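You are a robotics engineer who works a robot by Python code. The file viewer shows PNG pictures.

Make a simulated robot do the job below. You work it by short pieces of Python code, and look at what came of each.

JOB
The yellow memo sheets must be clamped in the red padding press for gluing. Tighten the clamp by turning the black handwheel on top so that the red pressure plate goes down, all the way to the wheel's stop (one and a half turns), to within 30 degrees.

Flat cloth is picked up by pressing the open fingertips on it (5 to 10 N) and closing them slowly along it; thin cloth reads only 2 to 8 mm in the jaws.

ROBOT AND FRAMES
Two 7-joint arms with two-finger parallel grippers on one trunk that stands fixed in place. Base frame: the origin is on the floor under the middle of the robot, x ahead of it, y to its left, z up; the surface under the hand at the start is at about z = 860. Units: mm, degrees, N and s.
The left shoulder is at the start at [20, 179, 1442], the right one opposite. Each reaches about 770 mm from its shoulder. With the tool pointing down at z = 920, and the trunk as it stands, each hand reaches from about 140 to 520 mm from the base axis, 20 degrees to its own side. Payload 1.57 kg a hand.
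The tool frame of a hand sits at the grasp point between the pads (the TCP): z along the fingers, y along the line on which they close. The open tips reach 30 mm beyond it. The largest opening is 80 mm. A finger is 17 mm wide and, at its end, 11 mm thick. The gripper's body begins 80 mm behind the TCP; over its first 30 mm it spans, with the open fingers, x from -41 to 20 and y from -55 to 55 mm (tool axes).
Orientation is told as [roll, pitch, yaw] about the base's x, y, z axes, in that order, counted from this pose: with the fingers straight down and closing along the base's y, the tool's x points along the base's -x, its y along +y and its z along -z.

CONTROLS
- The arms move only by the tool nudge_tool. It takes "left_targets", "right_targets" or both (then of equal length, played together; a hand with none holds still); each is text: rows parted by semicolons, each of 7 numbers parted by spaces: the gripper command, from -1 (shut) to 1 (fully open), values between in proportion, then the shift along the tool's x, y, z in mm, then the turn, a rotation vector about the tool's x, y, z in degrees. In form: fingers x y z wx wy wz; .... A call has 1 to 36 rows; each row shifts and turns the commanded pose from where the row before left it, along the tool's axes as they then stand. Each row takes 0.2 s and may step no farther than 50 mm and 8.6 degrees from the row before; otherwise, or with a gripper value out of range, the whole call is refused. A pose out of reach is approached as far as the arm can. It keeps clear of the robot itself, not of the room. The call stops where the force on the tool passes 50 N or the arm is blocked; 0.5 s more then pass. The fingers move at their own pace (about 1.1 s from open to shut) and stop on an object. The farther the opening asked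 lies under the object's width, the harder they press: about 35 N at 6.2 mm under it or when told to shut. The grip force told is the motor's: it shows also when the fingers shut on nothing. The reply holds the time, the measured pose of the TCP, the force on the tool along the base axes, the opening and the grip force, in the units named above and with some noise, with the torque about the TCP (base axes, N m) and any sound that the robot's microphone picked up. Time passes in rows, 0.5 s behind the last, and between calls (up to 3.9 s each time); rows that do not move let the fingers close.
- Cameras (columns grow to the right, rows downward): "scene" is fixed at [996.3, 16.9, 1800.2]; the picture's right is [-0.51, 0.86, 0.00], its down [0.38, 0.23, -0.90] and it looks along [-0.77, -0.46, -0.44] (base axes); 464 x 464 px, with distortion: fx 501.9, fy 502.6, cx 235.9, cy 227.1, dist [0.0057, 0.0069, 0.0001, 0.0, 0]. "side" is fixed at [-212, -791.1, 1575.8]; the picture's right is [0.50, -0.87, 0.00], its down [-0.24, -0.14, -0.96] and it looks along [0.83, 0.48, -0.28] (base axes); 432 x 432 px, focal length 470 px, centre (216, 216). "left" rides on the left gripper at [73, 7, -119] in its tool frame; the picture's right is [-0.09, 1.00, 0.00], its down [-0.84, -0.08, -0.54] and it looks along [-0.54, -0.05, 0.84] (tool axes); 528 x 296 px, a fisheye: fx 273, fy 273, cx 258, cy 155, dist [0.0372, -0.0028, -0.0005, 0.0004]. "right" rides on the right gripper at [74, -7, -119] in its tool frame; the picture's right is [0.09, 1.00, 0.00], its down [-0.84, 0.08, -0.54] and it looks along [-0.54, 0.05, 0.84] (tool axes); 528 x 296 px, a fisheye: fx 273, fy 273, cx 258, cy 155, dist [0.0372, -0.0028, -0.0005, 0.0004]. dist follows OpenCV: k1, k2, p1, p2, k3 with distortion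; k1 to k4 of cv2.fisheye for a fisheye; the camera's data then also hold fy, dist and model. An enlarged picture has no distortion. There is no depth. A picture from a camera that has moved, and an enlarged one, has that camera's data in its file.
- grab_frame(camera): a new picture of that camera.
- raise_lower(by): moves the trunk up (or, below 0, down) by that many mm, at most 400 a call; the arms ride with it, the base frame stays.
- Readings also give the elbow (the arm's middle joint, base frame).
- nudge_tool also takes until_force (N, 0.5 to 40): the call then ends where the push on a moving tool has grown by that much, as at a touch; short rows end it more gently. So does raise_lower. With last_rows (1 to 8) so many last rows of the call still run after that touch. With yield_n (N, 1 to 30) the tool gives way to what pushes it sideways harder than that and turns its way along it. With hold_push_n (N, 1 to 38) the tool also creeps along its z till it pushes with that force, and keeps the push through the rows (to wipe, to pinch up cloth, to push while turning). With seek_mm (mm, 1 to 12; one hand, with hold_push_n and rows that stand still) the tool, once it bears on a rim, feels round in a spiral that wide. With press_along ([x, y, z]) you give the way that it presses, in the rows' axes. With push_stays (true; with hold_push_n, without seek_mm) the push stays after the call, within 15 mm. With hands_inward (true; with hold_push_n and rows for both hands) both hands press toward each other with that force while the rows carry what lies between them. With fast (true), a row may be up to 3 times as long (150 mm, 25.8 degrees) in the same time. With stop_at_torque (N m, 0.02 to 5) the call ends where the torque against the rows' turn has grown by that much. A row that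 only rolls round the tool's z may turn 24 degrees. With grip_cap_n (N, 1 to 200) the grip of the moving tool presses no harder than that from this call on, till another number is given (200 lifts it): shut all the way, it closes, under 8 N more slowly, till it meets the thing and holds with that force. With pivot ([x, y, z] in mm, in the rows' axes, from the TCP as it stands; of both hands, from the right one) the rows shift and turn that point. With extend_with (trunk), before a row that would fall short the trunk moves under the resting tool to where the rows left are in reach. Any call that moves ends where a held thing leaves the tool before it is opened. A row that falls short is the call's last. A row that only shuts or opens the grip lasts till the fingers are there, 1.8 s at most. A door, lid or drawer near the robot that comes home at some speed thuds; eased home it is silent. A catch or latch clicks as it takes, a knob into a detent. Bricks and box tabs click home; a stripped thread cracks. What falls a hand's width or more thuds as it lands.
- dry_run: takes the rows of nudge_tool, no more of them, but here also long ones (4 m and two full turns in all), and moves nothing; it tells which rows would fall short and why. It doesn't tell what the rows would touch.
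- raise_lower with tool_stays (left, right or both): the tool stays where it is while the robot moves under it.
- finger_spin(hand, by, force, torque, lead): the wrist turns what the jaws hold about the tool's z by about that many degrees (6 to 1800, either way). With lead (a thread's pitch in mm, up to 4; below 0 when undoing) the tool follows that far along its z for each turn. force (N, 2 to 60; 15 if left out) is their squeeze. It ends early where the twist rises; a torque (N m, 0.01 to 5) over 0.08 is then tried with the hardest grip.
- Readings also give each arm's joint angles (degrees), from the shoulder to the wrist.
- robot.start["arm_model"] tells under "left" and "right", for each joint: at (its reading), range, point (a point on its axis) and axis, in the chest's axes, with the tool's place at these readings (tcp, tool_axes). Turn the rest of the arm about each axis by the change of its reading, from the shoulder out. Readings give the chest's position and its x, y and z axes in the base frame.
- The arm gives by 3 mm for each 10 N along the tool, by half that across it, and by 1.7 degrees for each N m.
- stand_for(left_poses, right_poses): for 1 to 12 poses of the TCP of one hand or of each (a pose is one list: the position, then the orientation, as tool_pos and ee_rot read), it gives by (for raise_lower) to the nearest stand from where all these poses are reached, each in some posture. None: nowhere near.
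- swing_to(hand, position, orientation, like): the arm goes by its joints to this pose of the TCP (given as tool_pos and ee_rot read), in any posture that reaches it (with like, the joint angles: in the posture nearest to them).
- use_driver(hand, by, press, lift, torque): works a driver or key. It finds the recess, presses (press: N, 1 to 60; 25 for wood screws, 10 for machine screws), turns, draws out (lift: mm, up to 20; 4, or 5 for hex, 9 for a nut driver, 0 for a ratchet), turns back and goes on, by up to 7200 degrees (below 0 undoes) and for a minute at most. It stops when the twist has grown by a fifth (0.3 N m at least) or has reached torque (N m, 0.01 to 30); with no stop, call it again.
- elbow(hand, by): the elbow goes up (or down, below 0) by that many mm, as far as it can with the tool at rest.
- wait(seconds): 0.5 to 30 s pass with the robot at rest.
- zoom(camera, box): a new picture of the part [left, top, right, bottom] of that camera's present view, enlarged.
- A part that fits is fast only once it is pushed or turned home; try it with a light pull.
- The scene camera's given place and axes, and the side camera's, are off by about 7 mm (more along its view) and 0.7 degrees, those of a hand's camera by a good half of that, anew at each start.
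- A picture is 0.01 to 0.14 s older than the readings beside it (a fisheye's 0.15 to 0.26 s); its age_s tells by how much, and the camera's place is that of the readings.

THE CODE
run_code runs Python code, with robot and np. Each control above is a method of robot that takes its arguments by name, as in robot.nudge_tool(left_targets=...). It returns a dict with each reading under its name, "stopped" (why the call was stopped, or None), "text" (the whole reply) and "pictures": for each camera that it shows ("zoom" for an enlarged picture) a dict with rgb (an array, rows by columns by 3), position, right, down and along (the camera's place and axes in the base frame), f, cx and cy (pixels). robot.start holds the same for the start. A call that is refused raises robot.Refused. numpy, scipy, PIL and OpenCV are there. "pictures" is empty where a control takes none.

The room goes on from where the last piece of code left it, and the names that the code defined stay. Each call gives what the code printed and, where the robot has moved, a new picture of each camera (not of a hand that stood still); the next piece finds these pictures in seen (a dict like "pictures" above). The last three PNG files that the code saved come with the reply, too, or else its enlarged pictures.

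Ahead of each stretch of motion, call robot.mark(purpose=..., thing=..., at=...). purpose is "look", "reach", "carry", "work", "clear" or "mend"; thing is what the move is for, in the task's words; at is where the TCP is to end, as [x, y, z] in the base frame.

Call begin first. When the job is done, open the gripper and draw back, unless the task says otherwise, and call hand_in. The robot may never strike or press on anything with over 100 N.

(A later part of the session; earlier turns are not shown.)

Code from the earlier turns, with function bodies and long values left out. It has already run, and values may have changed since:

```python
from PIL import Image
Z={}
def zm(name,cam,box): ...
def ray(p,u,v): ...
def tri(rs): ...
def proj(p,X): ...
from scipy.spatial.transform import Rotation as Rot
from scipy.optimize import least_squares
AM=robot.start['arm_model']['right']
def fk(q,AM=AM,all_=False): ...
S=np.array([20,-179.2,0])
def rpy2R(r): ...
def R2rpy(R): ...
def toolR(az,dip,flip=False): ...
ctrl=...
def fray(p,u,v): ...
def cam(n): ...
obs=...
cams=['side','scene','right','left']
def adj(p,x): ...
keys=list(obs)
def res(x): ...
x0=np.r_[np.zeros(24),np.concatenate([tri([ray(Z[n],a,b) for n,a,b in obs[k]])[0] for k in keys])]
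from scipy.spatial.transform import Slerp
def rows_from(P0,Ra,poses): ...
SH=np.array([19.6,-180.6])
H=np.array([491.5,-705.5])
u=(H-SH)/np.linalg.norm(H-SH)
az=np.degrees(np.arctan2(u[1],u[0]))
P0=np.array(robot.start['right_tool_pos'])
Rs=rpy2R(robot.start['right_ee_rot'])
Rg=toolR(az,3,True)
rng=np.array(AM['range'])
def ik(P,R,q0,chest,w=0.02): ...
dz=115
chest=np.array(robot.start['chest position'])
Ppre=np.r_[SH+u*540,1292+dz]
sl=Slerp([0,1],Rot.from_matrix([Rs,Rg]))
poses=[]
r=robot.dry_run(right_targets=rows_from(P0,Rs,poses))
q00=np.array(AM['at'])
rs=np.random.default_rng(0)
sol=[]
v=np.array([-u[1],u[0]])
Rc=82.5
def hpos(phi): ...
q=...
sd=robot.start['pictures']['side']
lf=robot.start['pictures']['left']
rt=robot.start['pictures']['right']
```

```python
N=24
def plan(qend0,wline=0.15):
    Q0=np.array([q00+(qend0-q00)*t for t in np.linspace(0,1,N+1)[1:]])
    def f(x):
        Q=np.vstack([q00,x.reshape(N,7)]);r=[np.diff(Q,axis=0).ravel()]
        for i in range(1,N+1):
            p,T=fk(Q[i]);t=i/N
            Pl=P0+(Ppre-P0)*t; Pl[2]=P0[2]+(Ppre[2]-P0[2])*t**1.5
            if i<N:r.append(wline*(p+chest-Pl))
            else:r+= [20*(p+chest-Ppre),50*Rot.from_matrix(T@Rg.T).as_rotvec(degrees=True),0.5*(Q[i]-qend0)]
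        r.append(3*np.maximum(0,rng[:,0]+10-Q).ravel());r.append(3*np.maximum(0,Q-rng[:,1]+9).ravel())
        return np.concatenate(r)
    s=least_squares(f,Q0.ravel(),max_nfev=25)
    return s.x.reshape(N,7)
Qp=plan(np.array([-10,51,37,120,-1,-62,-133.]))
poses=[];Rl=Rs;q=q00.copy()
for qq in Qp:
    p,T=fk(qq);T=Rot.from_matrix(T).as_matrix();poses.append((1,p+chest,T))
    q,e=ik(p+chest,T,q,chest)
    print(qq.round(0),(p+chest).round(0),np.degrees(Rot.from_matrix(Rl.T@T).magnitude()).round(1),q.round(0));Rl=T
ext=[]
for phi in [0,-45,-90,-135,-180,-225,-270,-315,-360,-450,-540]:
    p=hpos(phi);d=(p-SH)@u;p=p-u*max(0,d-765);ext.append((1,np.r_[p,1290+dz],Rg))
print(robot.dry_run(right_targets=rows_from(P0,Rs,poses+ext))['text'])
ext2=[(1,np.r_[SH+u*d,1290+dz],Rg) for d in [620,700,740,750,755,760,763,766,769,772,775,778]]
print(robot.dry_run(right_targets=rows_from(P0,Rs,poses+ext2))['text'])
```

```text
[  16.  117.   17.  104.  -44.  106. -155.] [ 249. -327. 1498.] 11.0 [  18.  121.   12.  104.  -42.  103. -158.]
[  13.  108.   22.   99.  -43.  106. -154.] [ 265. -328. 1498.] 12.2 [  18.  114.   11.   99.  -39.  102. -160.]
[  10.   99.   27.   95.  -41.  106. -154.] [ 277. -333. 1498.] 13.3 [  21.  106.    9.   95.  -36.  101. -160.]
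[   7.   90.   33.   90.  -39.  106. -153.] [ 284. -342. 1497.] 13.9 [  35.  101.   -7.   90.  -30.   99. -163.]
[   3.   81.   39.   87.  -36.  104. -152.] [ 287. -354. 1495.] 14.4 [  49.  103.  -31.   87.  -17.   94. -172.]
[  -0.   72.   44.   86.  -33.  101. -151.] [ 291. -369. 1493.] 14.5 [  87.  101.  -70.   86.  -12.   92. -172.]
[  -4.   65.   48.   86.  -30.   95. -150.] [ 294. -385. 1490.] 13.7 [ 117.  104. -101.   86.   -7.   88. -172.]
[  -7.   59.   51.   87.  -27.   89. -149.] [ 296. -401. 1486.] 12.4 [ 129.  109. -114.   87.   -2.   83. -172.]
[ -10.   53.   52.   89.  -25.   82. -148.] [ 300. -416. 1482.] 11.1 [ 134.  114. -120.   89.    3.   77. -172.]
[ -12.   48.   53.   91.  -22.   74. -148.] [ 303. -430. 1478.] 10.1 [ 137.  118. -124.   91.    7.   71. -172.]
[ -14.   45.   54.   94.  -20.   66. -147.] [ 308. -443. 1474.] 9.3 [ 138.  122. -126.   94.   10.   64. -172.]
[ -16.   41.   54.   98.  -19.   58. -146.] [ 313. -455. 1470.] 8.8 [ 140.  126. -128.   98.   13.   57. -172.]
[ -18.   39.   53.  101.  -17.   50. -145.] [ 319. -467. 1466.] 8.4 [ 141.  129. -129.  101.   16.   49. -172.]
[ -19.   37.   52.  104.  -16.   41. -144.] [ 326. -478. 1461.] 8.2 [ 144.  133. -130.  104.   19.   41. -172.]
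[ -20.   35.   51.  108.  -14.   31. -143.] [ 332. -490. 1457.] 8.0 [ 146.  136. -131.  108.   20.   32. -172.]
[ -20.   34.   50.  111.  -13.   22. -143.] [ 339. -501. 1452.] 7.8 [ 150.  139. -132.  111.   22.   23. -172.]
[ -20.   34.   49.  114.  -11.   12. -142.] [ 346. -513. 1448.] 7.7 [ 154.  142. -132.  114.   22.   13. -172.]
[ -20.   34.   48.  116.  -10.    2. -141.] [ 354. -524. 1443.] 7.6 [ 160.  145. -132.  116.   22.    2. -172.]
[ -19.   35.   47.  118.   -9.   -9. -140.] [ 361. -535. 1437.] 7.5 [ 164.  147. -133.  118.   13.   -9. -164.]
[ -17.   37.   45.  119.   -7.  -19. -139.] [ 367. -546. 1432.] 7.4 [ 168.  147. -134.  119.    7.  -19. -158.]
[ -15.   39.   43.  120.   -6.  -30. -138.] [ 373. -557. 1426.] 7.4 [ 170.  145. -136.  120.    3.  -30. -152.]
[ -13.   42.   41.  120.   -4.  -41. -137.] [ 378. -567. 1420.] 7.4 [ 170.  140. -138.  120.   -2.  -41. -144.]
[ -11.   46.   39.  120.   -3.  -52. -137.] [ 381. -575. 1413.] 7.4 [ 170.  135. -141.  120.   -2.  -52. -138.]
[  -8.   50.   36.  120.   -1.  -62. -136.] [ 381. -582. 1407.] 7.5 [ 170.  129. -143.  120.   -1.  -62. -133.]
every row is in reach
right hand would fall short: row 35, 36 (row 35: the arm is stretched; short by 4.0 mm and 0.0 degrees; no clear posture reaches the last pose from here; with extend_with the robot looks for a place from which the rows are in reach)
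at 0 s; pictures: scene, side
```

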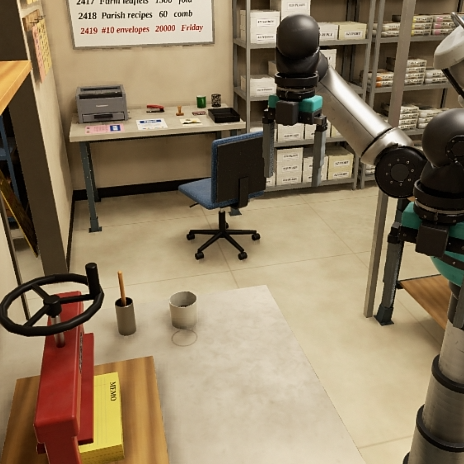

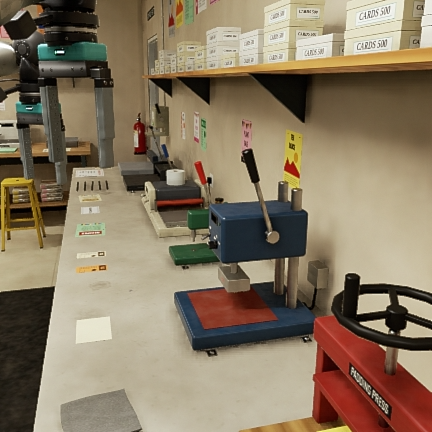

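```python
Qa=np.vstack([q00,Qp]);Ts=[fk(q)[1] for q in Qa]
cum=np.r_[0,np.cumsum([np.degrees(Rot.from_matrix(a.T@b).magnitude()) for a,b in zip(Ts,Ts[1:])])]
n=31;print(cum[-1]/n)
poses=[]
for c in np.linspace(0,cum[-1],n+1)[1:]:
    qq=np.array([np.interp(c,cum,Qa[:,j]) for j in range(7)]);p,T=fk(qq);poses.append((1,p+chest,Rot.from_matrix(T).as_matrix()))
poses[-1]=(1,Ppre,Rg)
t=robot.dry_run(right_targets=rows_from(P0,Rs,poses+[ext[i] for i in(0,2,4,6,8)]))['text'];print(t)
def show(r):
    print('stopped:',r['stopped'],'t',r['time'])
    for k in r:
        if k.startswith('right_') or k.startswith('chest pos') or 'sound' in k:print(' ',k,r[k])
if t.startswith('every'):
    robot.mark(purpose='reach',thing='crank handle of the black handwheel',at=[float(Ppre[0]),float(Ppre[1]),1292.])
    r1=robot.raise_lower(by=-dz);show(r1)
    zm('r4','right',[0,110,130,240])
    r=robot.nudge_tool(right_targets=rows_from(P0,Rs,poses));print(r['text'])
```

```text
7.6489879209016145
every row is in reach
stopped: None t 1.9
  right_tool_pos [231.6, -326.5, 1385.3]
  right_ee_rot [-0.2, 0.0, 0.1]
  right_wrist_force [-0.3, -0.4, -1.1]
  right_ft_torque [0.03, 0.0, 0.01]
  right_gripper_width 80.1
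  right_gripper_force 0.2
  right_joint angles [18.4, 125.9, 12.7, 109.3, -44.9, 105.4, -156.2]
  right_elbow [-9.8, -408.1, 1502.2]
  chest position [0.4, 0.7, 1325.7]
r4 (528, 528, 3) {'position': array([ 157.5, -334.3, 1501.5]), 'right': array([-0.092 ,  0.9958, -0.001 ]), 'down': array([0.8364, 0.0778, 0.5427]), 'along': array([ 0.5404,  0.0491, -0.84  ]), 'f': 609.6, 'cx': 834.3, 'cy': 196.7, 'age_s': 0.181}
time: 8.7
left_tool_pos: [397.7, -53.9, 1300.9]
left_ee_rot: [0.0, 0.0, 0.0]
left_wrist_force: [0.6, -0.3, -0.1]
left_ft_torque: [-0.01, 0.0, 0.01]
left_gripper_width: 80.0
left_gripper_force: 0.1
left_joint angles: [114.2, 6.4, -87.3, 74.3, -67.9, 101.3, -109.3]
left_elbow: [284.1, 186.5, 1448.9]
right_tool_pos: [379.0, -583.3, 1290.8]
right_ee_rot: [-3.5, 86.9, 128.4]
right_wrist_force: [-0.3, 0.7, -0.3]
right_ft_torque: [-0.01, 0.0, 0.02]
right_gripper_width: 80.1
right_gripper_force: 0.0
right_joint angles: [169.5, 128.4, -143.0, 119.3, -0.7, -61.9, -132.9]
right_elbow: [12.1, -418.1, 1159.8]
right joints allow a turn about the tool's z of: [300.0, -70.0]
trunk travel left (down, up): [-380.0, 190.0]
chest position: [0.6, 0.6, 1325.6]
chest axes: [[1.0, 0.0, 0.0], [0.0, 1.0, 0.0], [0.0, 0.0, 1.0]]
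at 9 s; pictures: scene, right, left, side, r4.png
```

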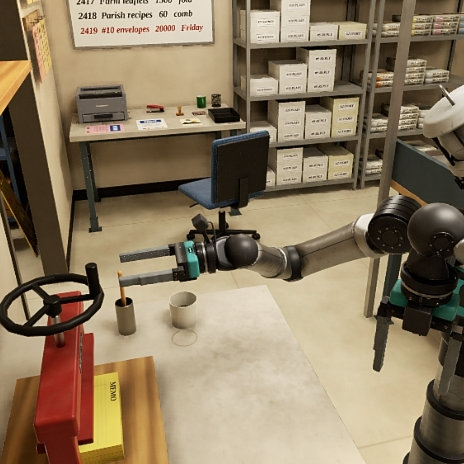

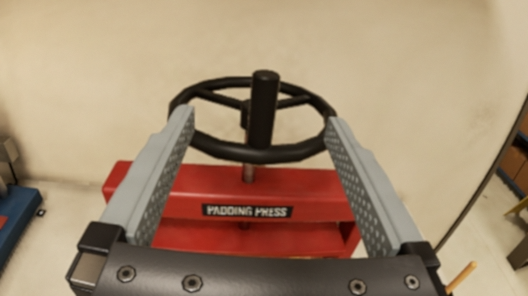

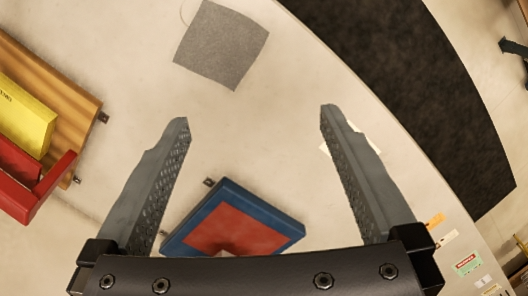

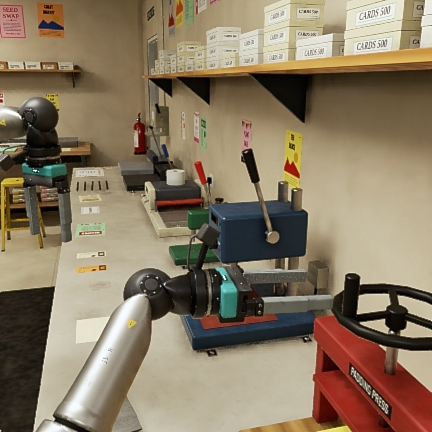

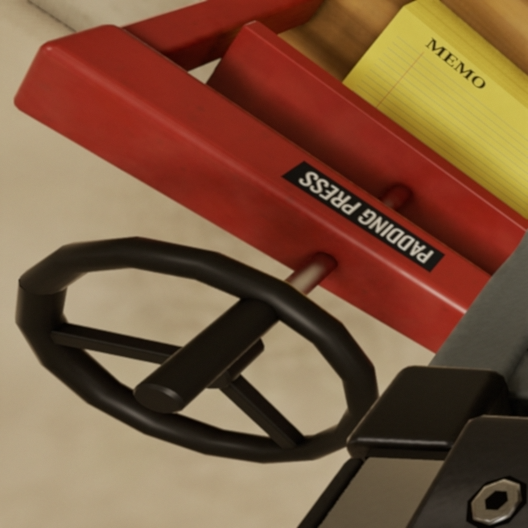

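```python
Pc=Ppre-[0,0,dz];Rcur=Rg.copy();rpre=r
zm('r5','right',[155,30,355,230])
zm('sd4','side',[290,255,410,375])
zm('sc6','scene',[40,225,160,345])
```

```text
r5 (528, 528, 3) {'position': array([ 308.9, -493.5, 1371.6]), 'right': array([-0.739 , -0.6679,  0.0889]), 'down': array([-0.4466,  0.3866, -0.8069]), 'along': array([ 0.5045, -0.6359, -0.584 ]), 'f': 645.8, 'cx': 272.3, 'cy': 334.4, 'age_s': 0.177}
sd4 (432, 432, 3) {'position': array([-212. , -791.1, 1575.8]), 'right': array([ 0.4975, -0.8674,  0.    ]), 'down': array([-0.2386, -0.1369, -0.9614]), 'along': array([ 0.834 ,  0.4783, -0.2751]), 'f': 1690.6, 'cx': -266.4, 'cy': -140.4, 'age_s': 0.033}
sc6 (464, 464, 3) {'position': array([ 996.3,   16.9, 1800.2]), 'right': array([-0.5108,  0.8597,  0.    ]), 'down': array([ 0.3819,  0.2269, -0.8959]), 'along': array([-0.7702, -0.4576, -0.4443]), 'f': 1943.5, 'cx': 757.7, 'cy': 8.2, 'age_s': 0.037}
at 9 s; pictures: r5.png, sd4.png, sc6.png
```

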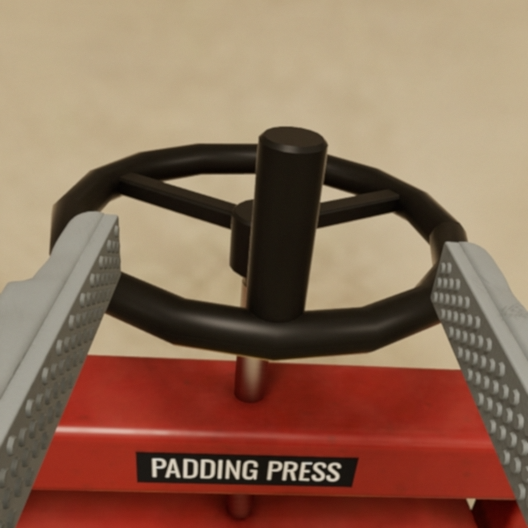

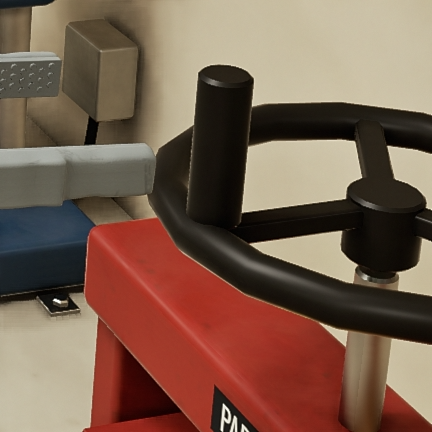

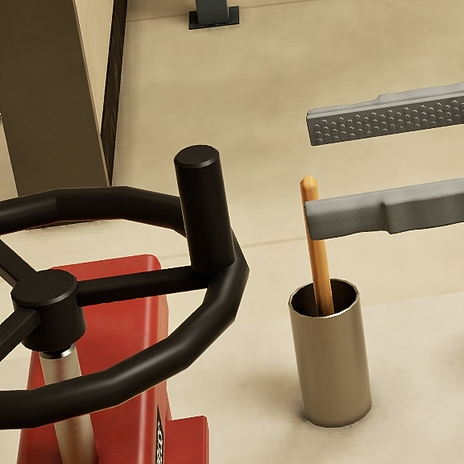

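```python
Pm=np.array(rpre['right_tool_pos']);Rm=rpy2R(rpre['right_ee_rot'])
print(Rot.from_matrix(Rg.T@Rm).as_rotvec(degrees=True),Pm-Pc)
tp=lambda *a:Pm+Rm@np.array(a,float)
ctrl2=ctrl+[('sc6',(309,131),tp(0,40,30)),('sd4',(60,77),tp(0,-40,30)),('r5',(119,244),tp(0,-40,30)),('r5',(438.5,271),tp(0,40,30)),('sc6',(307,220),tp(0,-45.5,30)),('sd4',(153,169),tp(0,45.5,30))]
for n,uv,X in ctrl2[7:]:print(n,uv,proj(Z[n],X).round(1))
obs['handle']=[('sc1',324,91),('sd1',146,57),('r1',293,275),('r4',158,398),('r5',293,138),('sd4',225,74),('sc6',196.5,155)]
obs['hub']=[('sc1',183,210),('sd1',307,176),('sd4',386,193),('sc6',44,285)]
obs['screw']=[('sc1',215,372),('sd1',282,403),('l2',53,369),('r1',390,196),('r5',250,393),('r4',324,265)]
def adj(p,x):
    B=np.column_stack([p['right'],p['down'],p['along']])
    Rr=Rot.from_rotvec(np.radians(B@x[3:])).as_matrix()
    q=dict(p);q['position']=p['position']+B@x[:3]
    for k in('right','down','along'):q[k]=Rr@p[k]
    return q
ctrl_old=ctrl;ctrl=ctrl2
s=least_squares(res,x0,loss='soft_l1');cov=np.linalg.inv(s.jac.T@s.jac)
print(s.cost,s.x[:24].reshape(4,6).round(2));print(s.fun[24:].round(1))
PT={}
for i,k in enumerate(keys):PT[k]=s.x[24+3*i:27+3*i];print(k,PT[k].round(1),np.sqrt(np.diag(cov))[24+3*i:27+3*i].round(1))
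CADJ={c:s.x[6*i:6*i+6] for i,c in enumerate(cams)}
print('R',np.linalg.norm((PT['handle']-PT['hub'])[:2]),'in tool',Rm.T@(PT['handle']-Pm))
p=adj(Z['r5'],CADJ['right']);print('dia',69/p['f']*((PT['handle']-[0,0,2]-p['position'])@p['along']))
SH=np.array([20.6,-178.6]);print(np.linalg.norm(PT['hub'][:2]-SH))
print(fk(rpre['right_joint angles'])[0]+rpre['chest position']-Pm)
```

```text
[-0.05140784 -0.09412742  0.19216288] [-1.62533745 -1.12720994 -1.2       ]
sc6 (309, 131) [298.8 145.5]
sd4 (60, 77) [52.2 80.7]
r5 (119, 244) [118.1 254.5]
r5 (438.5, 271) [430.1 280.2]
sc6 (307, 220) [296.3 233.8]
sd4 (153, 169) [140.2 170.7]
16.572334154154476 [[-2.2   0.72  3.38 -0.15 -0.08 -0.13]
 [ 0.94  6.81  4.03 -0.09 -0.36  0.25]
 [-1.91  2.7   0.69  0.23  0.04  0.66]
 [-0.54 -0.73  0.61 -0.05  0.03  0.1 ]]
[-0.   0.  -0.  -0.4  0.1  0.3 -0.2  0.6  0.4  0.1 -0.4  0.4 -0.  -0.1
 -0.2  0.3  0.4 -0.3  1.8  1.5 -0.7 -0.3 -0.3 -0.3 -1.2 -0.9  0.3 -0.5
  0.   0.4  0.3  0.1 -1.4  1.3 -0.8  0.1  0.1  0.9  0.4  0.2 -0.   0.1
  0.3 -0.3  0.4  0.2 -0.1  0.2  0.4  0.3 -0.6 -0.4 -0.  -0.8  1.9 -0.1
  0.1 -1.1 -0.5 -1.2 -0.4 -0.4  0.8 -0.8  0.1  0.3  0.2  0.3 -0.8  0.2
 -0.7 -0.7  0.9 -0.5  0.3  0.1 -0.2  0.4]
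handle [ 431.7 -645.8 1303. ] [0.9 0.8 0.7]
hub [ 489.8 -704.1 1240.1] [1.  0.9 1. ]
screw [ 489.9 -704.3 1129.6] [1.  1.  1.2]
memoA [ 346.1 -712.9  940. ] [2.3 3.7 4.3]
memoB [ 494.4 -558.8  937.4] [2.7 3.6 5. ]
boardA [ 220.  -712.3  896.3] [2.5 4.4 5.2]
R 82.2526900368611 in tool [16.55909387  2.40609586 80.94294979]
dia 21.326826472888193
704.4381102378231
[ 2.03914116  1.02786254 -0.88760741]
at 9 s; pictures: none, as the robot has not moved
```

```python
H=PT['hub'][:2].copy();Rc=82.3
u=(H-SH)/np.linalg.norm(H-SH);v=np.array([-u[1],u[0]])
d=PT['handle'][:2]-H;phi0=np.degrees(np.arctan2(-d@v,-d@u));print('phi0',phi0,hpos(phi0),hpos(phi0-20))
def cpose(phi,off=19,z=1286,g=-1,dip=3):
    p=hpos(phi);a=np.degrees(np.arctan2(*(p-SH)[::-1]));R=toolR(a,dip,True)
    return (g,np.r_[p,z]-off*R[:,2],R)
print('cw check',np.cross(np.r_[hpos(0)-H,0],np.r_[hpos(-10)-H,0]))
_,Pg,Rgg=cpose(phi0)
Pc=(Pc+Pm)/2
app=[(g,Pc+(Pg-Pc)*t,Rgg) for g,t in [(.7,.2),(.4,.48),(.15,.74),(0,.92),(0,1)]]
t=robot.dry_run(right_targets=rows_from(Pc,Rcur,app+[cpose(phi0-a) for a in np.linspace(0,545,32)[1:]]))['text'];print(t)
if t.startswith('every'):
    robot.mark(purpose='reach',thing='crank handle of the black handwheel',at=Pg.tolist())
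    r=robot.nudge_tool(right_targets=rows_from(Pc,Rcur,app+[(-1,Pg,Rgg)]),grip_cap_n=20);print(r['text'])
    Pc,Rcur=Pg,Rgg;print(np.array(r['right_tool_pos'])-Pc)
```

```text
phi0 3.0946084097918347 [ 431.71475059 -645.72907674] [ 455.16976435 -629.39441829]
cw check [    0.             0.         -1176.16946531]
every row is in reach
time: 11.6
left_tool_pos: [397.6, -54.0, 1301.0]
left_ee_rot: [0.0, 0.0, 0.0]
left_wrist_force: [0.0, 0.1, -0.8]
left_ft_torque: [-0.01, 0.02, 0.03]
left_gripper_width: 80.0
left_gripper_force: 0.0
left_joint angles: [114.2, 6.4, -87.3, 74.4, -67.9, 101.3, -109.2]
left_elbow: [284.1, 186.5, 1448.9]
right_tool_pos: [419.9, -629.9, 1285.5]
right_ee_rot: [-3.3, 87.1, 127.9]
right_wrist_force: [0.5, -0.3, -0.1]
right_ft_torque: [-0.03, 0.02, 0.0]
right_gripper_width: 22.0
right_gripper_force: 17.0
right_joint angles: [154.0, 105.1, -147.2, 102.6, -2.1, -54.2, -102.7]
right_elbow: [15.7, -463.2, 1263.1]
right joints allow a turn about the tool's z of: [270.0, -80.0]
trunk travel left (down, up): [-380.0, 190.0]
chest position: [0.6, 0.6, 1325.9]
chest axes: [[1.0, 0.0, 0.0], [0.0, 1.0, 0.0], [0.0, 0.0, 1.0]]
[ 0.72068476  1.58569011 -1.49438317]
at 12 s; pictures: scene, right, side
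```

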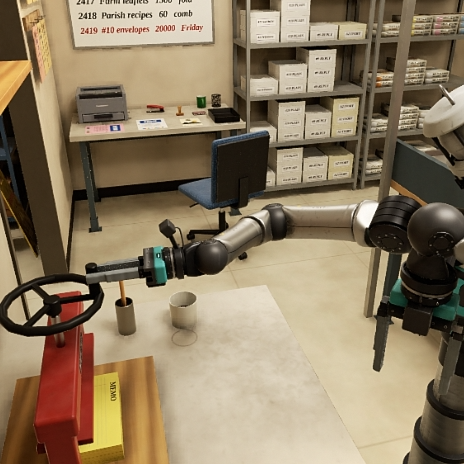

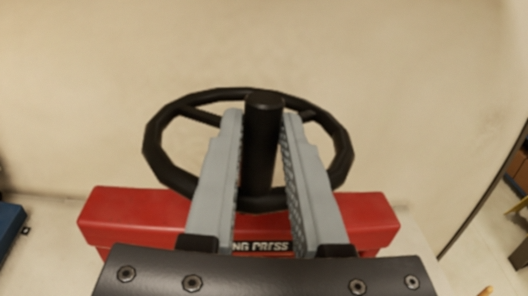

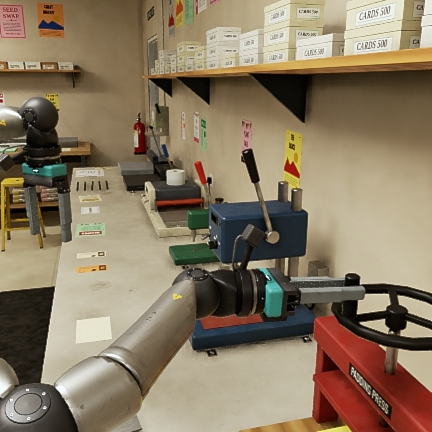

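```python
zm('r6','right',[200,60,330,190]);zm('sd5','side',[290,255,410,375])
def crank(phis,off=19,g=-1,z=1286,**kw):
    global Pc,Rcur,phi
    offs=np.broadcast_to(off,len(phis));gs=np.broadcast_to(g,len(phis))
    ps=[cpose(a,o,z,gg) for a,o,gg in zip(phis,offs,gs)]
    robot.mark(purpose='work',thing='black handwheel',at=ps[-1][1].tolist())
    r=robot.nudge_tool(right_targets=rows_from(Pc,Rcur,ps),**kw)
    Pc,Rcur=ps[-1][1],ps[-1][2];phi=phis[-1]
    print('\n'.join(l for l in r['text'].splitlines() if not l.startswith('left')))
    P=np.array(r['right_tool_pos']);R=rpy2R(r['right_ee_rot']);h=(P+offs[-1]*R[:,2])[:2]-H
    er=np.r_[h/np.linalg.norm(h),0];et=np.cross(er,[0,0,1]);F=np.array(r['right_wrist_force'])
    print('pos err tool',(Rcur.T@(P-Pc)).round(1),'rot err',Rot.from_matrix(Rcur.T@R).as_rotvec(degrees=True).round(1),'phi',np.degrees(np.arctan2(-h@v,-h@u)).round(1),'rad',np.linalg.norm(h).round(1),'F rad,tan,z',(F@er).round(1),(F@et).round(1),F[2],
      'T at handle',(np.array(r['right_ft_torque'])-np.cross(offs[-1]*R[:,2]/1000,F)).round(3))
    return r
r=crank(phi0-np.array([3,8,15,22,29,36,43,50,50,50.]),until_force=30)
zm('r7','right',[200,60,330,190]);zm('sd6','side',[272,272,432,432])
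Image.fromarray(np.hstack([Z['r6']['rgb'],Z['r7']['rgb']])).save('a.png')
Image.fromarray(np.hstack([Z['sd3']['rgb'],Z['sd6']['rgb'],Z['sd5']['rgb']])).save('b.png')
```

```text
r6 (528, 528, 3) {'position': array([ 348.4, -539.1, 1364.5]), 'right': array([-0.7479, -0.6578,  0.0888]), 'down': array([-0.4398,  0.3911, -0.8085]), 'along': array([ 0.497 , -0.6437, -0.5819]), 'f': 1049.1, 'cx': 234.4, 'cy': 388.4, 'age_s': 0.178}
sd5 (432, 432, 3) {'position': array([-212. , -791.1, 1575.8]), 'right': array([ 0.4975, -0.8674,  0.    ]), 'down': array([-0.2386, -0.1369, -0.9614]), 'along': array([ 0.834 ,  0.4783, -0.2751]), 'f': 1690.6, 'cx': -266.4, 'cy': -140.4, 'age_s': 0.034}
time: 15.0
right_tool_pos: [480.2, -609.6, 1285.7]
right_ee_rot: [0.7, 87.0, 136.4]
right_wrist_force: [-5.4, 0.1, -1.1]
right_mean force: [-6.67, -0.89, 0.05]
right_ft_torque: [0.02, 0.06, -0.36]
right_gripper_width: 21.4
right_gripper_force: 19.3
right_joint angles: [138.5, 85.1, -147.9, 94.3, -0.8, -51.2, -80.1]
right_elbow: [63.1, -467.1, 1342.0]
right joints allow a turn about the tool's z of: [250.0, -90.0]
trunk travel left (down, up): [-380.0, 190.0]
chest position: [-0.1, -0.6, 1327.9]
chest axes: [[1.0, 0.0, 0.0008], [0.0, 1.0, 0.0002], [-0.0008, -0.0002, 1.0]]
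pos err tool [-1.4  2.4 -1.9] rot err [-1.4 -0.   0. ] phi -44.6 rad 81.3 F rad,tan,z -0.2 -5.4 -1.1 T at handle [ 0.005  0.04  -0.29 ]
r7 (528, 528, 3) {'position': array([ 403.3, -524.7, 1365.1]), 'right': array([-0.69  , -0.7179,  0.0928]), 'down': array([-0.4765,  0.3539, -0.8048]), 'along': array([ 0.545 , -0.5994, -0.5863]), 'f': 1049.1, 'cx': 234.4, 'cy': 388.4, 'age_s': 0.176}
sd6 (432, 432, 3) {'position': array([-212. , -791.1, 1575.8]), 'right': array([ 0.4975, -0.8674,  0.    ]), 'down': array([-0.2386, -0.1369, -0.9614]), 'along': array([ 0.834 ,  0.4783, -0.2751]), 'f': 1267.9, 'cx': -151.2, 'cy': -151.2, 'age_s': 0.031}
at 15 s; pictures: scene, right, side, sd6.png, a.png, b.png
```

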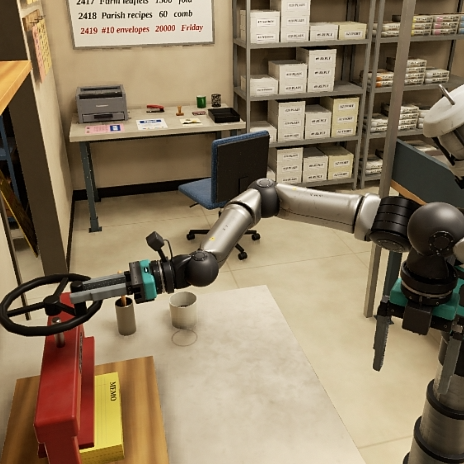

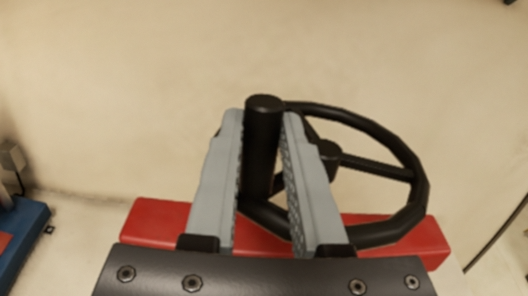

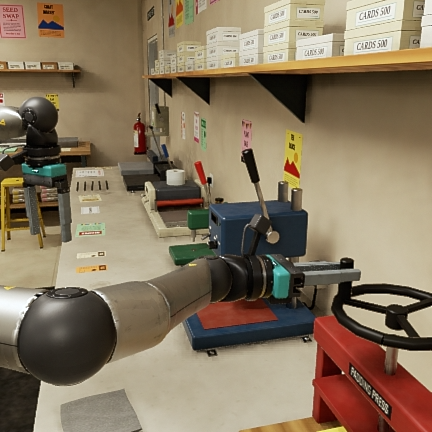

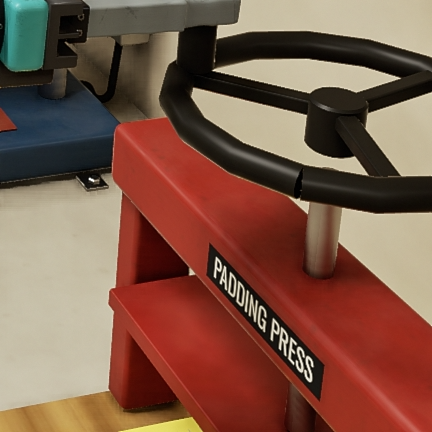

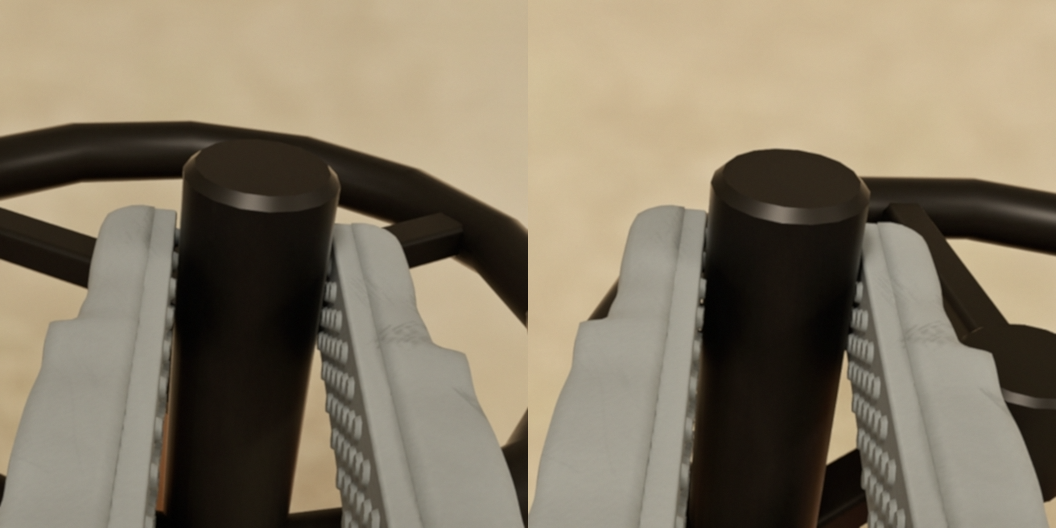

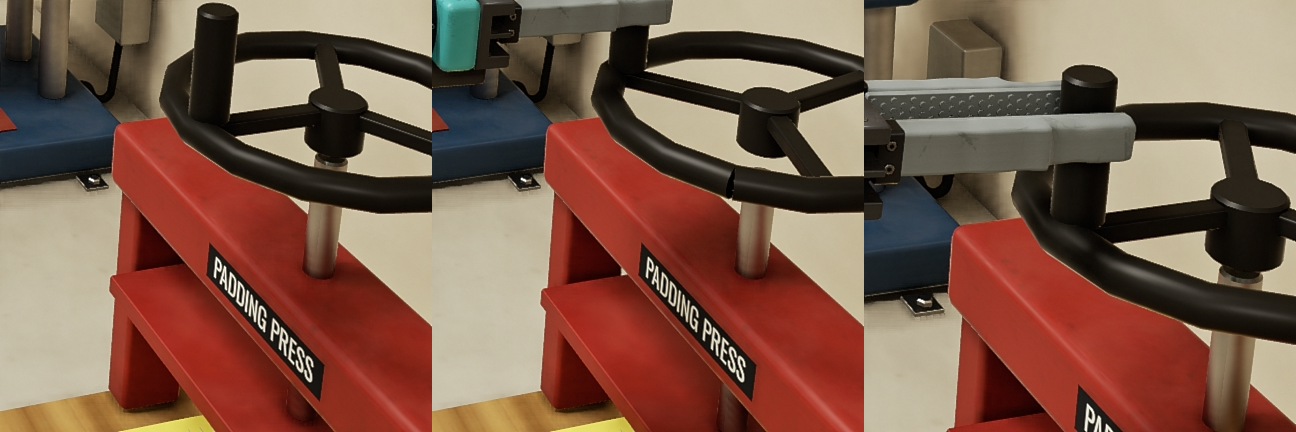

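```python
import time
# planar model: wheel frame, x=u (away), y=v (left); a = clockwise angle from near point
D=np.linalg.norm(H-SH)
def sim(aa,rho,par,s0,a0,G=12.):
    # aa (T,), rho (B,T) radius of the commanded 19 mm point; par dict of (B,)
    B=rho.shape[0];th=np.full(B,np.radians(a0));s=s0+par['ds'];r=11.
    Fl=np.zeros(B);out=[]
    for i,a in enumerate(np.radians(aa)):
        cx=-rho[:,i]*np.cos(a);cy=rho[:,i]*np.sin(a);yaw=np.arctan2(cy,cx+D)
        dy=yaw-yp if i else 0*yaw;yp=yaw
        zx,zy=np.cos(yaw),np.sin(yaw);R_=Rc+par['dR']
        ex=cx-(-R_*np.cos(th)+par['ex']);ey=cy-(R_*np.sin(th)+par['ey'])
        ez=ex*zx+ey*zy+s-19;el=-ex*zy+ey*zx
        tz=R_*(np.sin(th)*zx+np.cos(th)*zy);tl=R_*(-np.sin(th)*zy+np.cos(th)*zx)
        kz,kl,mu,Tw=par['kz'],par['kl'],par['mu'],par['Tw']
        NR=np.maximum(np.maximum(G+Fl/2,Fl),0);NL=NR-Fl  # Fl>0: pushes handle to the left
        def E(dt,ds):
            w=r*(dt+dy)
            return .5*kz*(ez-tz*dt+ds)**2+.5*kl*(el-tl*dt)**2+Tw*np.abs(dt)+mu*(NL*np.abs(ds+w)+NR*np.abs(ds-w))+3000*dt**2
        c=[(0*th,0*th),(-dy,0*th)]
        for sg,Nn in((1,NL),(-1,NR)):
            b=-tz+sg*r;e0=ez+sg*r*dy
            dt=np.maximum(0,(-kz*e0*b+kl*el*tl-Tw-2*r*mu*Nn)/(kz*b*b+kl*tl*tl+6000));c.append((dt,sg*r*(dt+dy)))
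        for sL,sR in((1,-1),(1,1),(-1,-1)):
            Fz=-mu*(NL*sL+NR*sR);tq=Tw+mu*r*(NL*sL-NR*sR)
            dt=np.maximum(0,(Fz*tz+kl*el*tl-tq)/(kl*tl*tl+6000));c.append((dt,Fz/kz-ez+tz*dt))
        k=np.argmin([E(*x) for x in c],0);c=np.array(c);dt=c[k,0,np.arange(B)];ds=c[k,1,np.arange(B)]
        Fl=kl*(el-tl*dt);Fz=kz*(ez-tz*dt+ds);th=th+dt;s=s+ds
        out.append((np.degrees(th),s,Fz,Fl,np.hypot(cx+D,cy)-19))
    return np.array(out)
def mkpar(n,seed=0,e=1.2):
    g=np.random.default_rng(seed)
    return dict(ex=g.normal(0,e,n),ey=g.normal(0,e,n),dR=g.normal(0,.6,n),ds=g.normal(0,.7,n),kz=g.uniform(2.5,6,n),kl=g.uniform(1.5,6,n),mu=g.uniform(.6,1.1,n),Tw=g.uniform(150,350,n))
kn=np.arange(45,561,15.);aa=np.arange(47,541,2.)
def opt(kn,aa,s0,a0,rho0,P,G=12.,iters=60,x=None,sig=2.5):
    n=len(P['ex']);M=64;PP={k:np.tile(w,M) for k,w in P.items()};g=np.random.default_rng(1)
    x=np.zeros(len(kn)) if x is None else x.copy()
    Ks=np.exp(-.5*((kn[:,None]-kn[None])/14)**2);Ks/=np.sqrt((Ks**2).sum(1))[:,None]
    for it in range(iters):
        X=x+sig*(1-.85*it/iters)*g.normal(size=(M,len(kn)))@Ks.T;X[0]=x;X[:,0]=rho0
        rho=np.repeat(np.array([Rc+np.interp(aa,kn,xx) for xx in X]),n,0)
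        o=sim(aa,rho,PP,s0,a0,G);F=np.hypot(o[:,2],o[:,3])
        c=((F/15)**4).mean(0)+(np.maximum(0,o[:,1]-22)**2).max(0)*.3+(np.maximum(0,o[:,4]-768)**2).max(0)*.5
        c=c.reshape(M,n).mean(1)+.001*(np.diff(X,2)**2).sum(1);x=X[np.argsort(c)[:12]].mean(0)
    return x,c[0]
def rep(x,kn,aa,s0,a0,P,G=12.,step=8):
    n=len(P['ex']);o=sim(aa,np.tile(Rc+np.interp(aa,kn,x),(n,1)),P,s0,a0,G);F=np.hypot(o[:,2],o[:,3])
    for i in range(0,len(aa),step):print(int(aa[i]),'drho %.1f'%np.interp(aa[i],kn,x),'th',np.percentile(o[i,0],[0,50,100]).round(0),'s',np.percentile(o[i,1],[0,50,100]).round(0),'F',np.percentile(F[i],[0,50,100]).round(0),'reach',o[i,4,0].round(0))
P=mkpar(100,5)
rep(0*kn,kn,aa,17,43,P,step=12)
t0=time.time();xo,c=opt(kn,aa,17,43,0,mkpar(24));print(c,time.time()-t0)
rep(xo,kn,aa,17,43,P)
```

```text
47 drho 0.0 th [43. 45. 46.] s [15. 17. 18.] F [ 4.  9. 25.] reach 632.0
71 drho 0.0 th [64. 66. 73.] s [12. 14. 23.] F [ 6.  8. 18.] reach 663.0
95 drho 0.0 th [ 85.  88. 100.] s [ 7. 10. 28.] F [ 6.  9. 24.] reach 697.0
119 drho 0.0 th [106. 109. 121.] s [ 4.  6. 25.] F [ 8. 24. 52.] reach 729.0
143 drho 0.0 th [128. 132. 142.] s [-1.  2. 22.] F [13. 48. 78.] reach 753.0
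167 drho 0.0 th [148. 164. 167.] s [-2. 13. 18.] F [ 8. 23. 79.] reach 766.0
191 drho 0.0 th [187. 190. 192.] s [12. 17. 21.] F [ 7. 11. 22.] reach 766.0
215 drho 0.0 th [210. 213. 217.] s [15. 18. 23.] F [ 6.  9. 11.] reach 754.0
239 drho 0.0 th [233. 237. 242.] s [13. 20. 26.] F [ 6.  8. 10.] reach 731.0
263 drho 0.0 th [255. 259. 269.] s [ 8. 23. 30.] F [ 6.  8. 13.] reach 700.0
287 drho 0.0 th [276. 280. 295.] s [ 3. 28. 34.] F [ 6.  8. 33.] reach 666.0
311 drho 0.0 th [297. 301. 314.] s [ 8. 32. 38.] F [ 7. 23. 59.] reach 634.0
335 drho 0.0 th [316. 326. 334.] s [14. 35. 43.] F [ 11.  46. 113.] reach 612.0
359 drho 0.0 th [346. 357. 359.] s [18. 22. 29.] F [ 8. 16. 48.] reach 603.0
383 drho 0.0 th [379. 381. 384.] s [15. 19. 23.] F [ 6.  9. 14.] reach 611.0
407 drho 0.0 th [400. 405. 409.] s [11. 17. 24.] F [ 7.  8. 10.] reach 632.0
431 drho 0.0 th [422. 426. 435.] s [ 7. 14. 28.] F [ 6.  8. 13.] reach 663.0
455 drho 0.0 th [443. 448. 461.] s [ 3. 10. 33.] F [ 6.  9. 35.] reach 697.0
479 drho 0.0 th [464. 469. 481.] s [-1.  6. 26.] F [ 8. 24. 58.] reach 729.0
503 drho 0.0 th [483. 492. 502.] s [-4.  2. 22.] F [13. 49. 86.] reach 753.0
527 drho 0.0 th [503. 524. 527.] s [-7. 13. 18.] F [  8.  23. 106.] reach 766.0
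2.4451005139440856 7.2770562171936035
47 drho 0.6 th [43. 44. 46.] s [15. 17. 19.] F [ 4.  9. 28.] reach 632.0
63 drho 3.4 th [59. 63. 65.] s [15. 20. 22.] F [ 7. 11. 35.] reach 651.0
79 drho -0.1 th [74. 78. 82.] s [12. 19. 24.] F [ 6.  8. 18.] reach 674.0
95 drho -0.3 th [88. 92. 98.] s [ 9. 16. 25.] F [ 5.  8. 24.] reach 697.0
111 drho 3.0 th [102. 107. 114.] s [ 7. 14. 28.] F [ 6.  9. 46.] reach 720.0
127 drho 7.7 th [118. 122. 124.] s [ 4. 11. 15.] F [ 6. 12. 28.] reach 743.0
143 drho 9.4 th [133. 137. 139.] s [ 1.  8. 11.] F [ 6.  9. 25.] reach 761.0
159 drho 4.8 th [146. 154. 158.] s [-0.  7. 12.] F [15. 24. 52.] reach 767.0
175 drho -0.1 th [166. 173. 176.] s [ 9. 14. 18.] F [17. 22. 31.] reach 767.0
191 drho 0.3 th [186. 190. 192.] s [12. 17. 20.] F [ 7. 11. 18.] reach 767.0
207 drho 4.1 th [203. 207. 210.] s [11. 14. 19.] F [ 6.  8. 11.] reach 763.0
223 drho 6.3 th [220. 224. 228.] s [ 8. 12. 17.] F [ 7.  9. 12.] reach 753.0
239 drho 9.3 th [239. 243. 247.] s [ 4.  8. 14.] F [ 8. 14. 25.] reach 737.0
255 drho 8.0 th [256. 263. 265.] s [ 1.  5. 16.] F [ 8. 15. 29.] reach 714.0
271 drho 0.8 th [271. 279. 283.] s [-1.  5. 19.] F [ 6.  8. 23.] reach 689.0
287 drho -4.1 th [285. 294. 300.] s [-4.  8. 21.] F [ 6.  9. 29.] reach 667.0
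303 drho -5.1 th [298. 307. 312.] s [-1. 11. 24.] F [ 5.  9. 36.] reach 647.0
319 drho -4.1 th [312. 321. 323.] s [ 4. 14. 27.] F [ 6. 10. 29.] reach 628.0
335 drho -3.3 th [327. 334. 336.] s [ 8. 17. 27.] F [ 6. 11. 30.] reach 615.0
351 drho -3.0 th [343. 349. 352.] s [11. 18. 25.] F [ 6. 12. 30.] reach 607.0
367 drho -2.6 th [362. 365. 367.] s [14. 17. 21.] F [ 7. 10. 18.] reach 606.0
383 drho -1.3 th [378. 381. 383.] s [14. 18. 22.] F [ 6.  9. 11.] reach 612.0
399 drho 0.8 th [394. 398. 401.] s [14. 19. 25.] F [ 7.  9. 10.] reach 623.0
415 drho 1.5 th [409. 414. 419.] s [12. 19. 28.] F [ 7.  9. 11.] reach 641.0
431 drho -0.1 th [423. 428. 437.] s [ 9. 17. 30.] F [ 6.  8. 12.] reach 663.0
447 drho -0.2 th [438. 443. 453.] s [ 6. 14. 32.] F [ 6.  8. 25.] reach 686.0
463 drho 2.3 th [452. 457. 468.] s [ 3. 11. 34.] F [ 6.  8. 54.] reach 709.0
479 drho 6.7 th [467. 472. 479.] s [ 0.  9. 28.] F [ 6. 10. 64.] reach 733.0
495 drho 11.9 th [483. 488. 490.] s [-2.  5. 11.] F [ 6. 11. 27.] reach 755.0
511 drho 10.1 th [497. 504. 506.] s [-5.  3.  8.] F [ 6. 16. 43.] reach 768.0
527 drho 1.1 th [512. 524. 527.] s [ 2. 12. 16.] F [18. 25. 68.] reach 767.0
at 15 s; pictures: none, as the robot has not moved
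```

```python
def cpose2(a,dr,g=-1,z=1286.5):
    ar=np.radians(a);p=H+(Rc+dr)*(-u*np.cos(ar)+v*np.sin(ar))
    R=toolR(np.degrees(np.arctan2(*(p-SH)[::-1])),3,True)
    return (g,np.r_[p,z]-19*R[:,2],R)
LOG=[]
def crank2(As,drs,g=-1,**kw):
    global Pc,Rcur
    gs=np.broadcast_to(g,len(As));ps=[cpose2(a,d,gg) for a,d,gg in zip(As,drs,gs)]
    robot.mark(purpose='work',thing='black handwheel',at=ps[-1][1].tolist())
    r=robot.nudge_tool(right_targets=rows_from(Pc,Rcur,ps),**kw)
    Pc,Rcur=ps[-1][1],ps[-1][2]
    print('\n'.join(l for l in r['text'].splitlines() if not l.startswith('left')))
    P=np.array(r['right_tool_pos']);R=rpy2R(r['right_ee_rot']);h=(P+19*R[:,2])[:2]-H;F=np.array(r['right_wrist_force'])
    print('pos err tool',(Rcur.T@(P-Pc)).round(1),'rot err',Rot.from_matrix(Rcur.T@R).as_rotvec(degrees=True).round(1),'a',np.degrees(np.arctan2(h@v,-h@u)).round(1),'rad',np.linalg.norm(h).round(1),'F tool',(R.T@F).round(1))
    LOG.append((As[-1],Pc,Rcur,r))
    return r
def quiet(name,cam_,box):
    p=robot.zoom(camera=cam_,box=[int(b) for b in box])['pictures']['zoom'];Z[name]=p;return p['rgb']
def look(tag):
    a=quiet('r'+tag,'right',[200,60,330,190]);b=quiet('sc'+tag,'scene',[0,225,116,341]);c=quiet('sd'+tag,'side',[322,245,432,355])
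    for n,im in(('r',a),('sc',b),('sd',c)):Image.fromarray(im).save(n+tag+'.png')
def onz(n,uu,vv,z):
    o,d=ray(adj(Z[n],CADJ[cam(n)]),uu,vv);return o+d*(z-o[2])/d[2]
def where(r,*o):
    P=np.array(r['right_tool_pos']);R=rpy2R(r['right_ee_rot'])
    for n,uu,vv in o:
        X=onz(n,uu,vv,1303);h=X[:2]-H
        print(n,X.round(1),'a',(np.degrees(np.arctan2(h@v,-h@u))%360).round(1),'rad',np.linalg.norm(h).round(1),'in tool',(R.T@(X-P)).round(1))
where(r,('r7',262,178))
As=np.array([53,60,67,74,81,88,95,101.])
r=crank2(As,np.interp(As,[47,60,79,95,101],[0,2.5,1,0.5,1]),until_force=30,grip_cap_n=12)
look('8')
```

```text
r7 [ 491.8 -620.9 1303. ] a 43.2 rad 83.2 in tool [18.1 -0.  15.3]
time: 18.6
right_tool_pos: [547.1, -646.2, 1285.5]
right_ee_rot: [0.0, 86.9, 138.6]
right_wrist_force: [-1.0, 3.7, 0.2]
right_ft_torque: [0.03, 0.09, 0.01]
right_gripper_width: 21.4
right_gripper_force: 11.2
right_joint angles: [111.3, 71.5, -127.3, 68.2, -0.6, -35.4, -71.6]
right_elbow: [132.0, -448.0, 1352.6]
right joints allow a turn about the tool's z of: [360.0, -110.0]
trunk travel left (down, up): [-380.0, 190.0]
chest position: [-0.5, 0.5, 1328.0]
chest axes: [[1.0, 0.0, 0.0], [0.0, 1.0, -0.0003], [0.0, 0.0003, 1.0]]
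pos err tool [-2.1 -1.9 -1.7] rot err [ 0.4 -0.1 -0. ] a 99.4 rad 84.7 F tool [ 0.  -2.1 -3.2]
at 19 s; pictures: scene, right, side, r8.png, sc8.png, sd8.png
```

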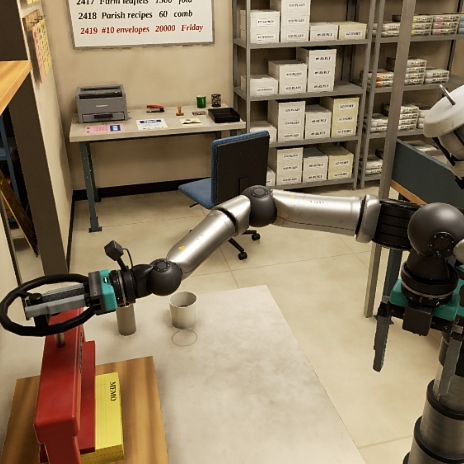

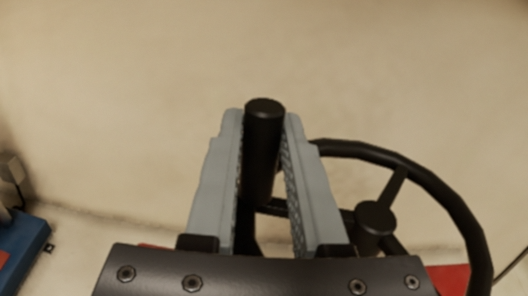

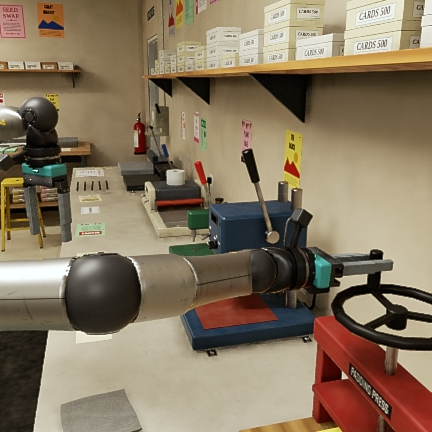

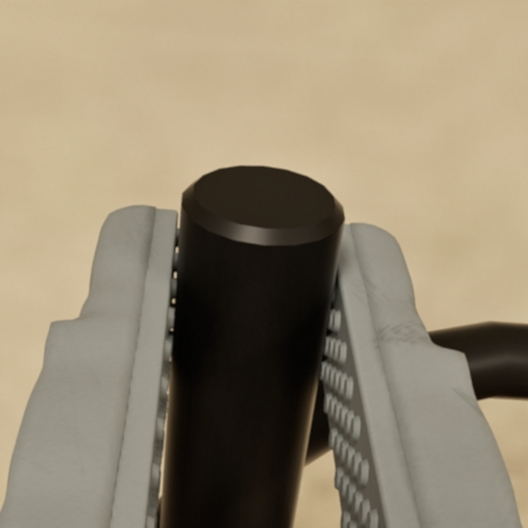

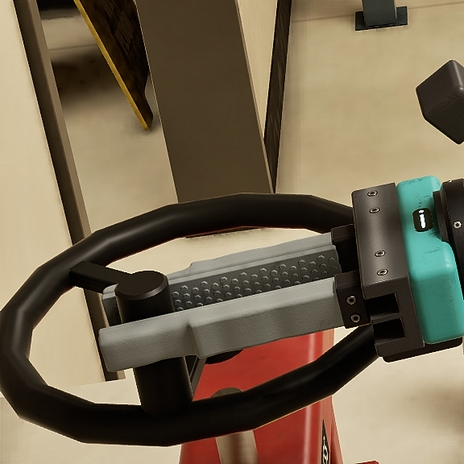

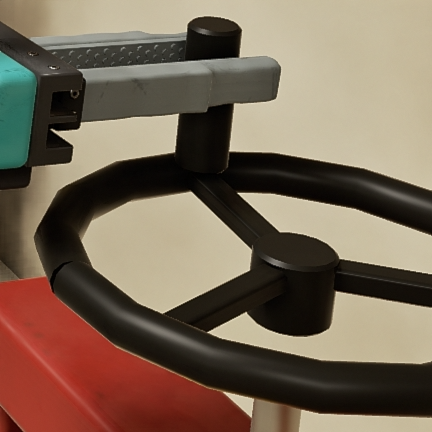

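```python
where(r,('r8',263,197),('sc8',141,284),('sd8',214,26))
where(LOG[-1][3],('r8',263,197))
print(tri([ray(adj(Z[n],CADJ[cam(n)]),a,b) for n,a,b in(('r8',263,197),('sc8',141,284),('sd8',214,26))]))
o,d=fray(adj(seen['right'],CADJ['right']),375,215);print('hub',o+d*(1240-o[2])/d[2],H)
def mkpar(n,seed=0,e=.9):
    g=np.random.default_rng(seed)
    return dict(ex=g.normal(0,e,n),ey=g.normal(1,e,n),dR=g.normal(0.5,.5,n),ds=g.normal(0,.7,n),kz=g.uniform(2.,5,n),kl=g.uniform(1.,4,n),mu=g.uniform(.6,1.0,n),Tw=g.uniform(150,300,n))
P=mkpar(100,5)
for G in (12,6):
    kn=np.arange(101,345,12.);aa=np.arange(101,341,2.)
    xo,c=opt(kn,aa,12,95,1,mkpar(32),G=G);print(G,c)
    rep(xo,kn,aa,12,95,P,G=G,step=6)
```

```text
r8 [ 555.8 -655.2 1303. ] a 95.2 rad 82.1 in tool [18.1  1.  11.5]
sc8 [ 555.5 -652.5 1303. ] a 93.6 rad 83.6 in tool [18.  -0.9  9.5]
sd8 [ 552.9 -654.  1303. ] a 93.4 rad 80.6 in tool [18.   2.   8.6]
r8 [ 555.8 -655.2 1303. ] a 95.2 rad 82.1 in tool [18.1  1.  11.5]
(array([ 554.79962813, -653.84032905, 1302.73585849]), [1.0, 0.6, 0.4])
hub [ 492.43529608 -704.46239342 1240.        ] [ 489.76148322 -704.07174407]
12 1.25230785296952
101 drho 1.0 th [95. 95. 97.] s [10. 12. 13.] F [ 2.  7. 17.] reach 706.0
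113 drho 5.6 th [104. 106. 108.] s [ 8. 10. 11.] F [ 6.  7. 10.] reach 724.0
125 drho 9.8 th [116. 118. 120.] s [6. 8. 9.] F [ 6.  8. 15.] reach 742.0
137 drho 13.7 th [128. 131. 132.] s [4. 5. 7.] F [ 6.  9. 19.] reach 758.0
149 drho 11.3 th [140. 142. 144.] s [2. 3. 5.] F [ 6. 11. 19.] reach 767.0
161 drho 4.2 th [148. 156. 159.] s [ 2.  7. 12.] F [18. 24. 33.] reach 768.0
173 drho -0.2 th [159. 171. 173.] s [ 6. 13. 18.] F [17. 22. 30.] reach 767.0
185 drho 0.2 th [178. 184. 186.] s [10. 16. 20.] F [ 8. 14. 25.] reach 768.0
197 drho 2.9 th [192. 196. 198.] s [12. 15. 18.] F [ 6.  9. 13.] reach 767.0
209 drho 5.3 th [205. 209. 211.] s [10. 13. 17.] F [ 6.  8. 10.] reach 763.0
221 drho 7.4 th [219. 223. 225.] s [ 8. 11. 15.] F [ 7.  8. 11.] reach 755.0
233 drho 9.9 th [233. 237. 239.] s [ 5.  8. 13.] F [ 7. 11. 18.] reach 744.0
245 drho 10.3 th [246. 251. 253.] s [ 2.  6. 12.] F [ 8. 13. 21.] reach 729.0
257 drho 6.9 th [258. 265. 267.] s [-0.  4. 15.] F [ 7. 11. 18.] reach 711.0
269 drho 0.7 th [270. 277. 281.] s [-1.  5. 17.] F [ 6.  7. 14.] reach 692.0
281 drho -4.2 th [280. 288. 292.] s [-0.  8. 19.] F [ 5.  8. 17.] reach 675.0
293 drho -5.4 th [290. 298. 302.] s [ 1. 10. 21.] F [ 6.  8. 17.] reach 659.0
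305 drho -5.0 th [300. 308. 311.] s [ 3. 12. 23.] F [ 5.  7. 20.] reach 644.0
317 drho -4.5 th [310. 318. 321.] s [ 5. 14. 25.] F [ 5.  8. 23.] reach 631.0
329 drho -4.6 th [319. 328. 330.] s [ 7. 16. 27.] F [ 5.  9. 22.] reach 620.0
6 0.5868521446655077
101 drho 1.0 th [95. 95. 97.] s [10. 12. 13.] F [ 2.  7. 17.] reach 706.0
113 drho 5.7 th [104. 107. 108.] s [ 8. 10. 11.] F [ 5.  6. 10.] reach 724.0
125 drho 9.9 th [116. 118. 120.] s [5. 7. 9.] F [ 5.  7. 11.] reach 742.0
137 drho 13.3 th [129. 131. 132.] s [2. 5. 7.] F [ 5.  8. 12.] reach 758.0
149 drho 10.9 th [140. 142. 145.] s [0. 3. 5.] F [ 5. 12. 20.] reach 767.0
161 drho 4.3 th [148. 157. 160.] s [ 2.  9. 14.] F [12. 17. 29.] reach 768.0
173 drho 0.0 th [162. 171. 174.] s [ 9. 16. 19.] F [10. 13. 23.] reach 767.0
185 drho 0.1 th [180. 184. 186.] s [15. 18. 21.] F [ 6.  8. 14.] reach 768.0
197 drho 2.7 th [193. 196. 198.] s [13. 16. 19.] F [ 5.  7. 10.] reach 767.0
209 drho 4.9 th [206. 209. 212.] s [10. 14. 17.] F [5. 7. 8.] reach 763.0
221 drho 6.9 th [219. 223. 225.] s [ 8. 11. 16.] F [6. 7. 9.] reach 755.0
233 drho 9.5 th [233. 237. 239.] s [ 5.  9. 13.] F [ 6. 10. 17.] reach 744.0
245 drho 9.7 th [247. 251. 253.] s [ 3.  6. 12.] F [ 6. 11. 20.] reach 729.0
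257 drho 6.5 th [259. 265. 267.] s [ 0.  4. 15.] F [ 6.  9. 17.] reach 711.0
269 drho 1.3 th [270. 277. 281.] s [-1.  5. 17.] F [ 5.  6. 14.] reach 692.0
281 drho -3.2 th [281. 288. 294.] s [-3.  7. 19.] F [ 5.  6. 15.] reach 675.0
293 drho -4.6 th [291. 298. 302.] s [ 1.  9. 21.] F [ 4.  6. 16.] reach 659.0
305 drho -4.0 th [301. 308. 310.] s [ 6. 11. 23.] F [ 4.  6. 14.] reach 644.0
317 drho -2.7 th [311. 318. 320.] s [ 9. 14. 25.] F [ 4.  7. 13.] reach 629.0
329 drho -2.7 th [320. 328. 330.] s [12. 16. 27.] F [ 4.  7. 15.] reach 619.0
at 19 s; pictures: none, as the robot has not moved
```

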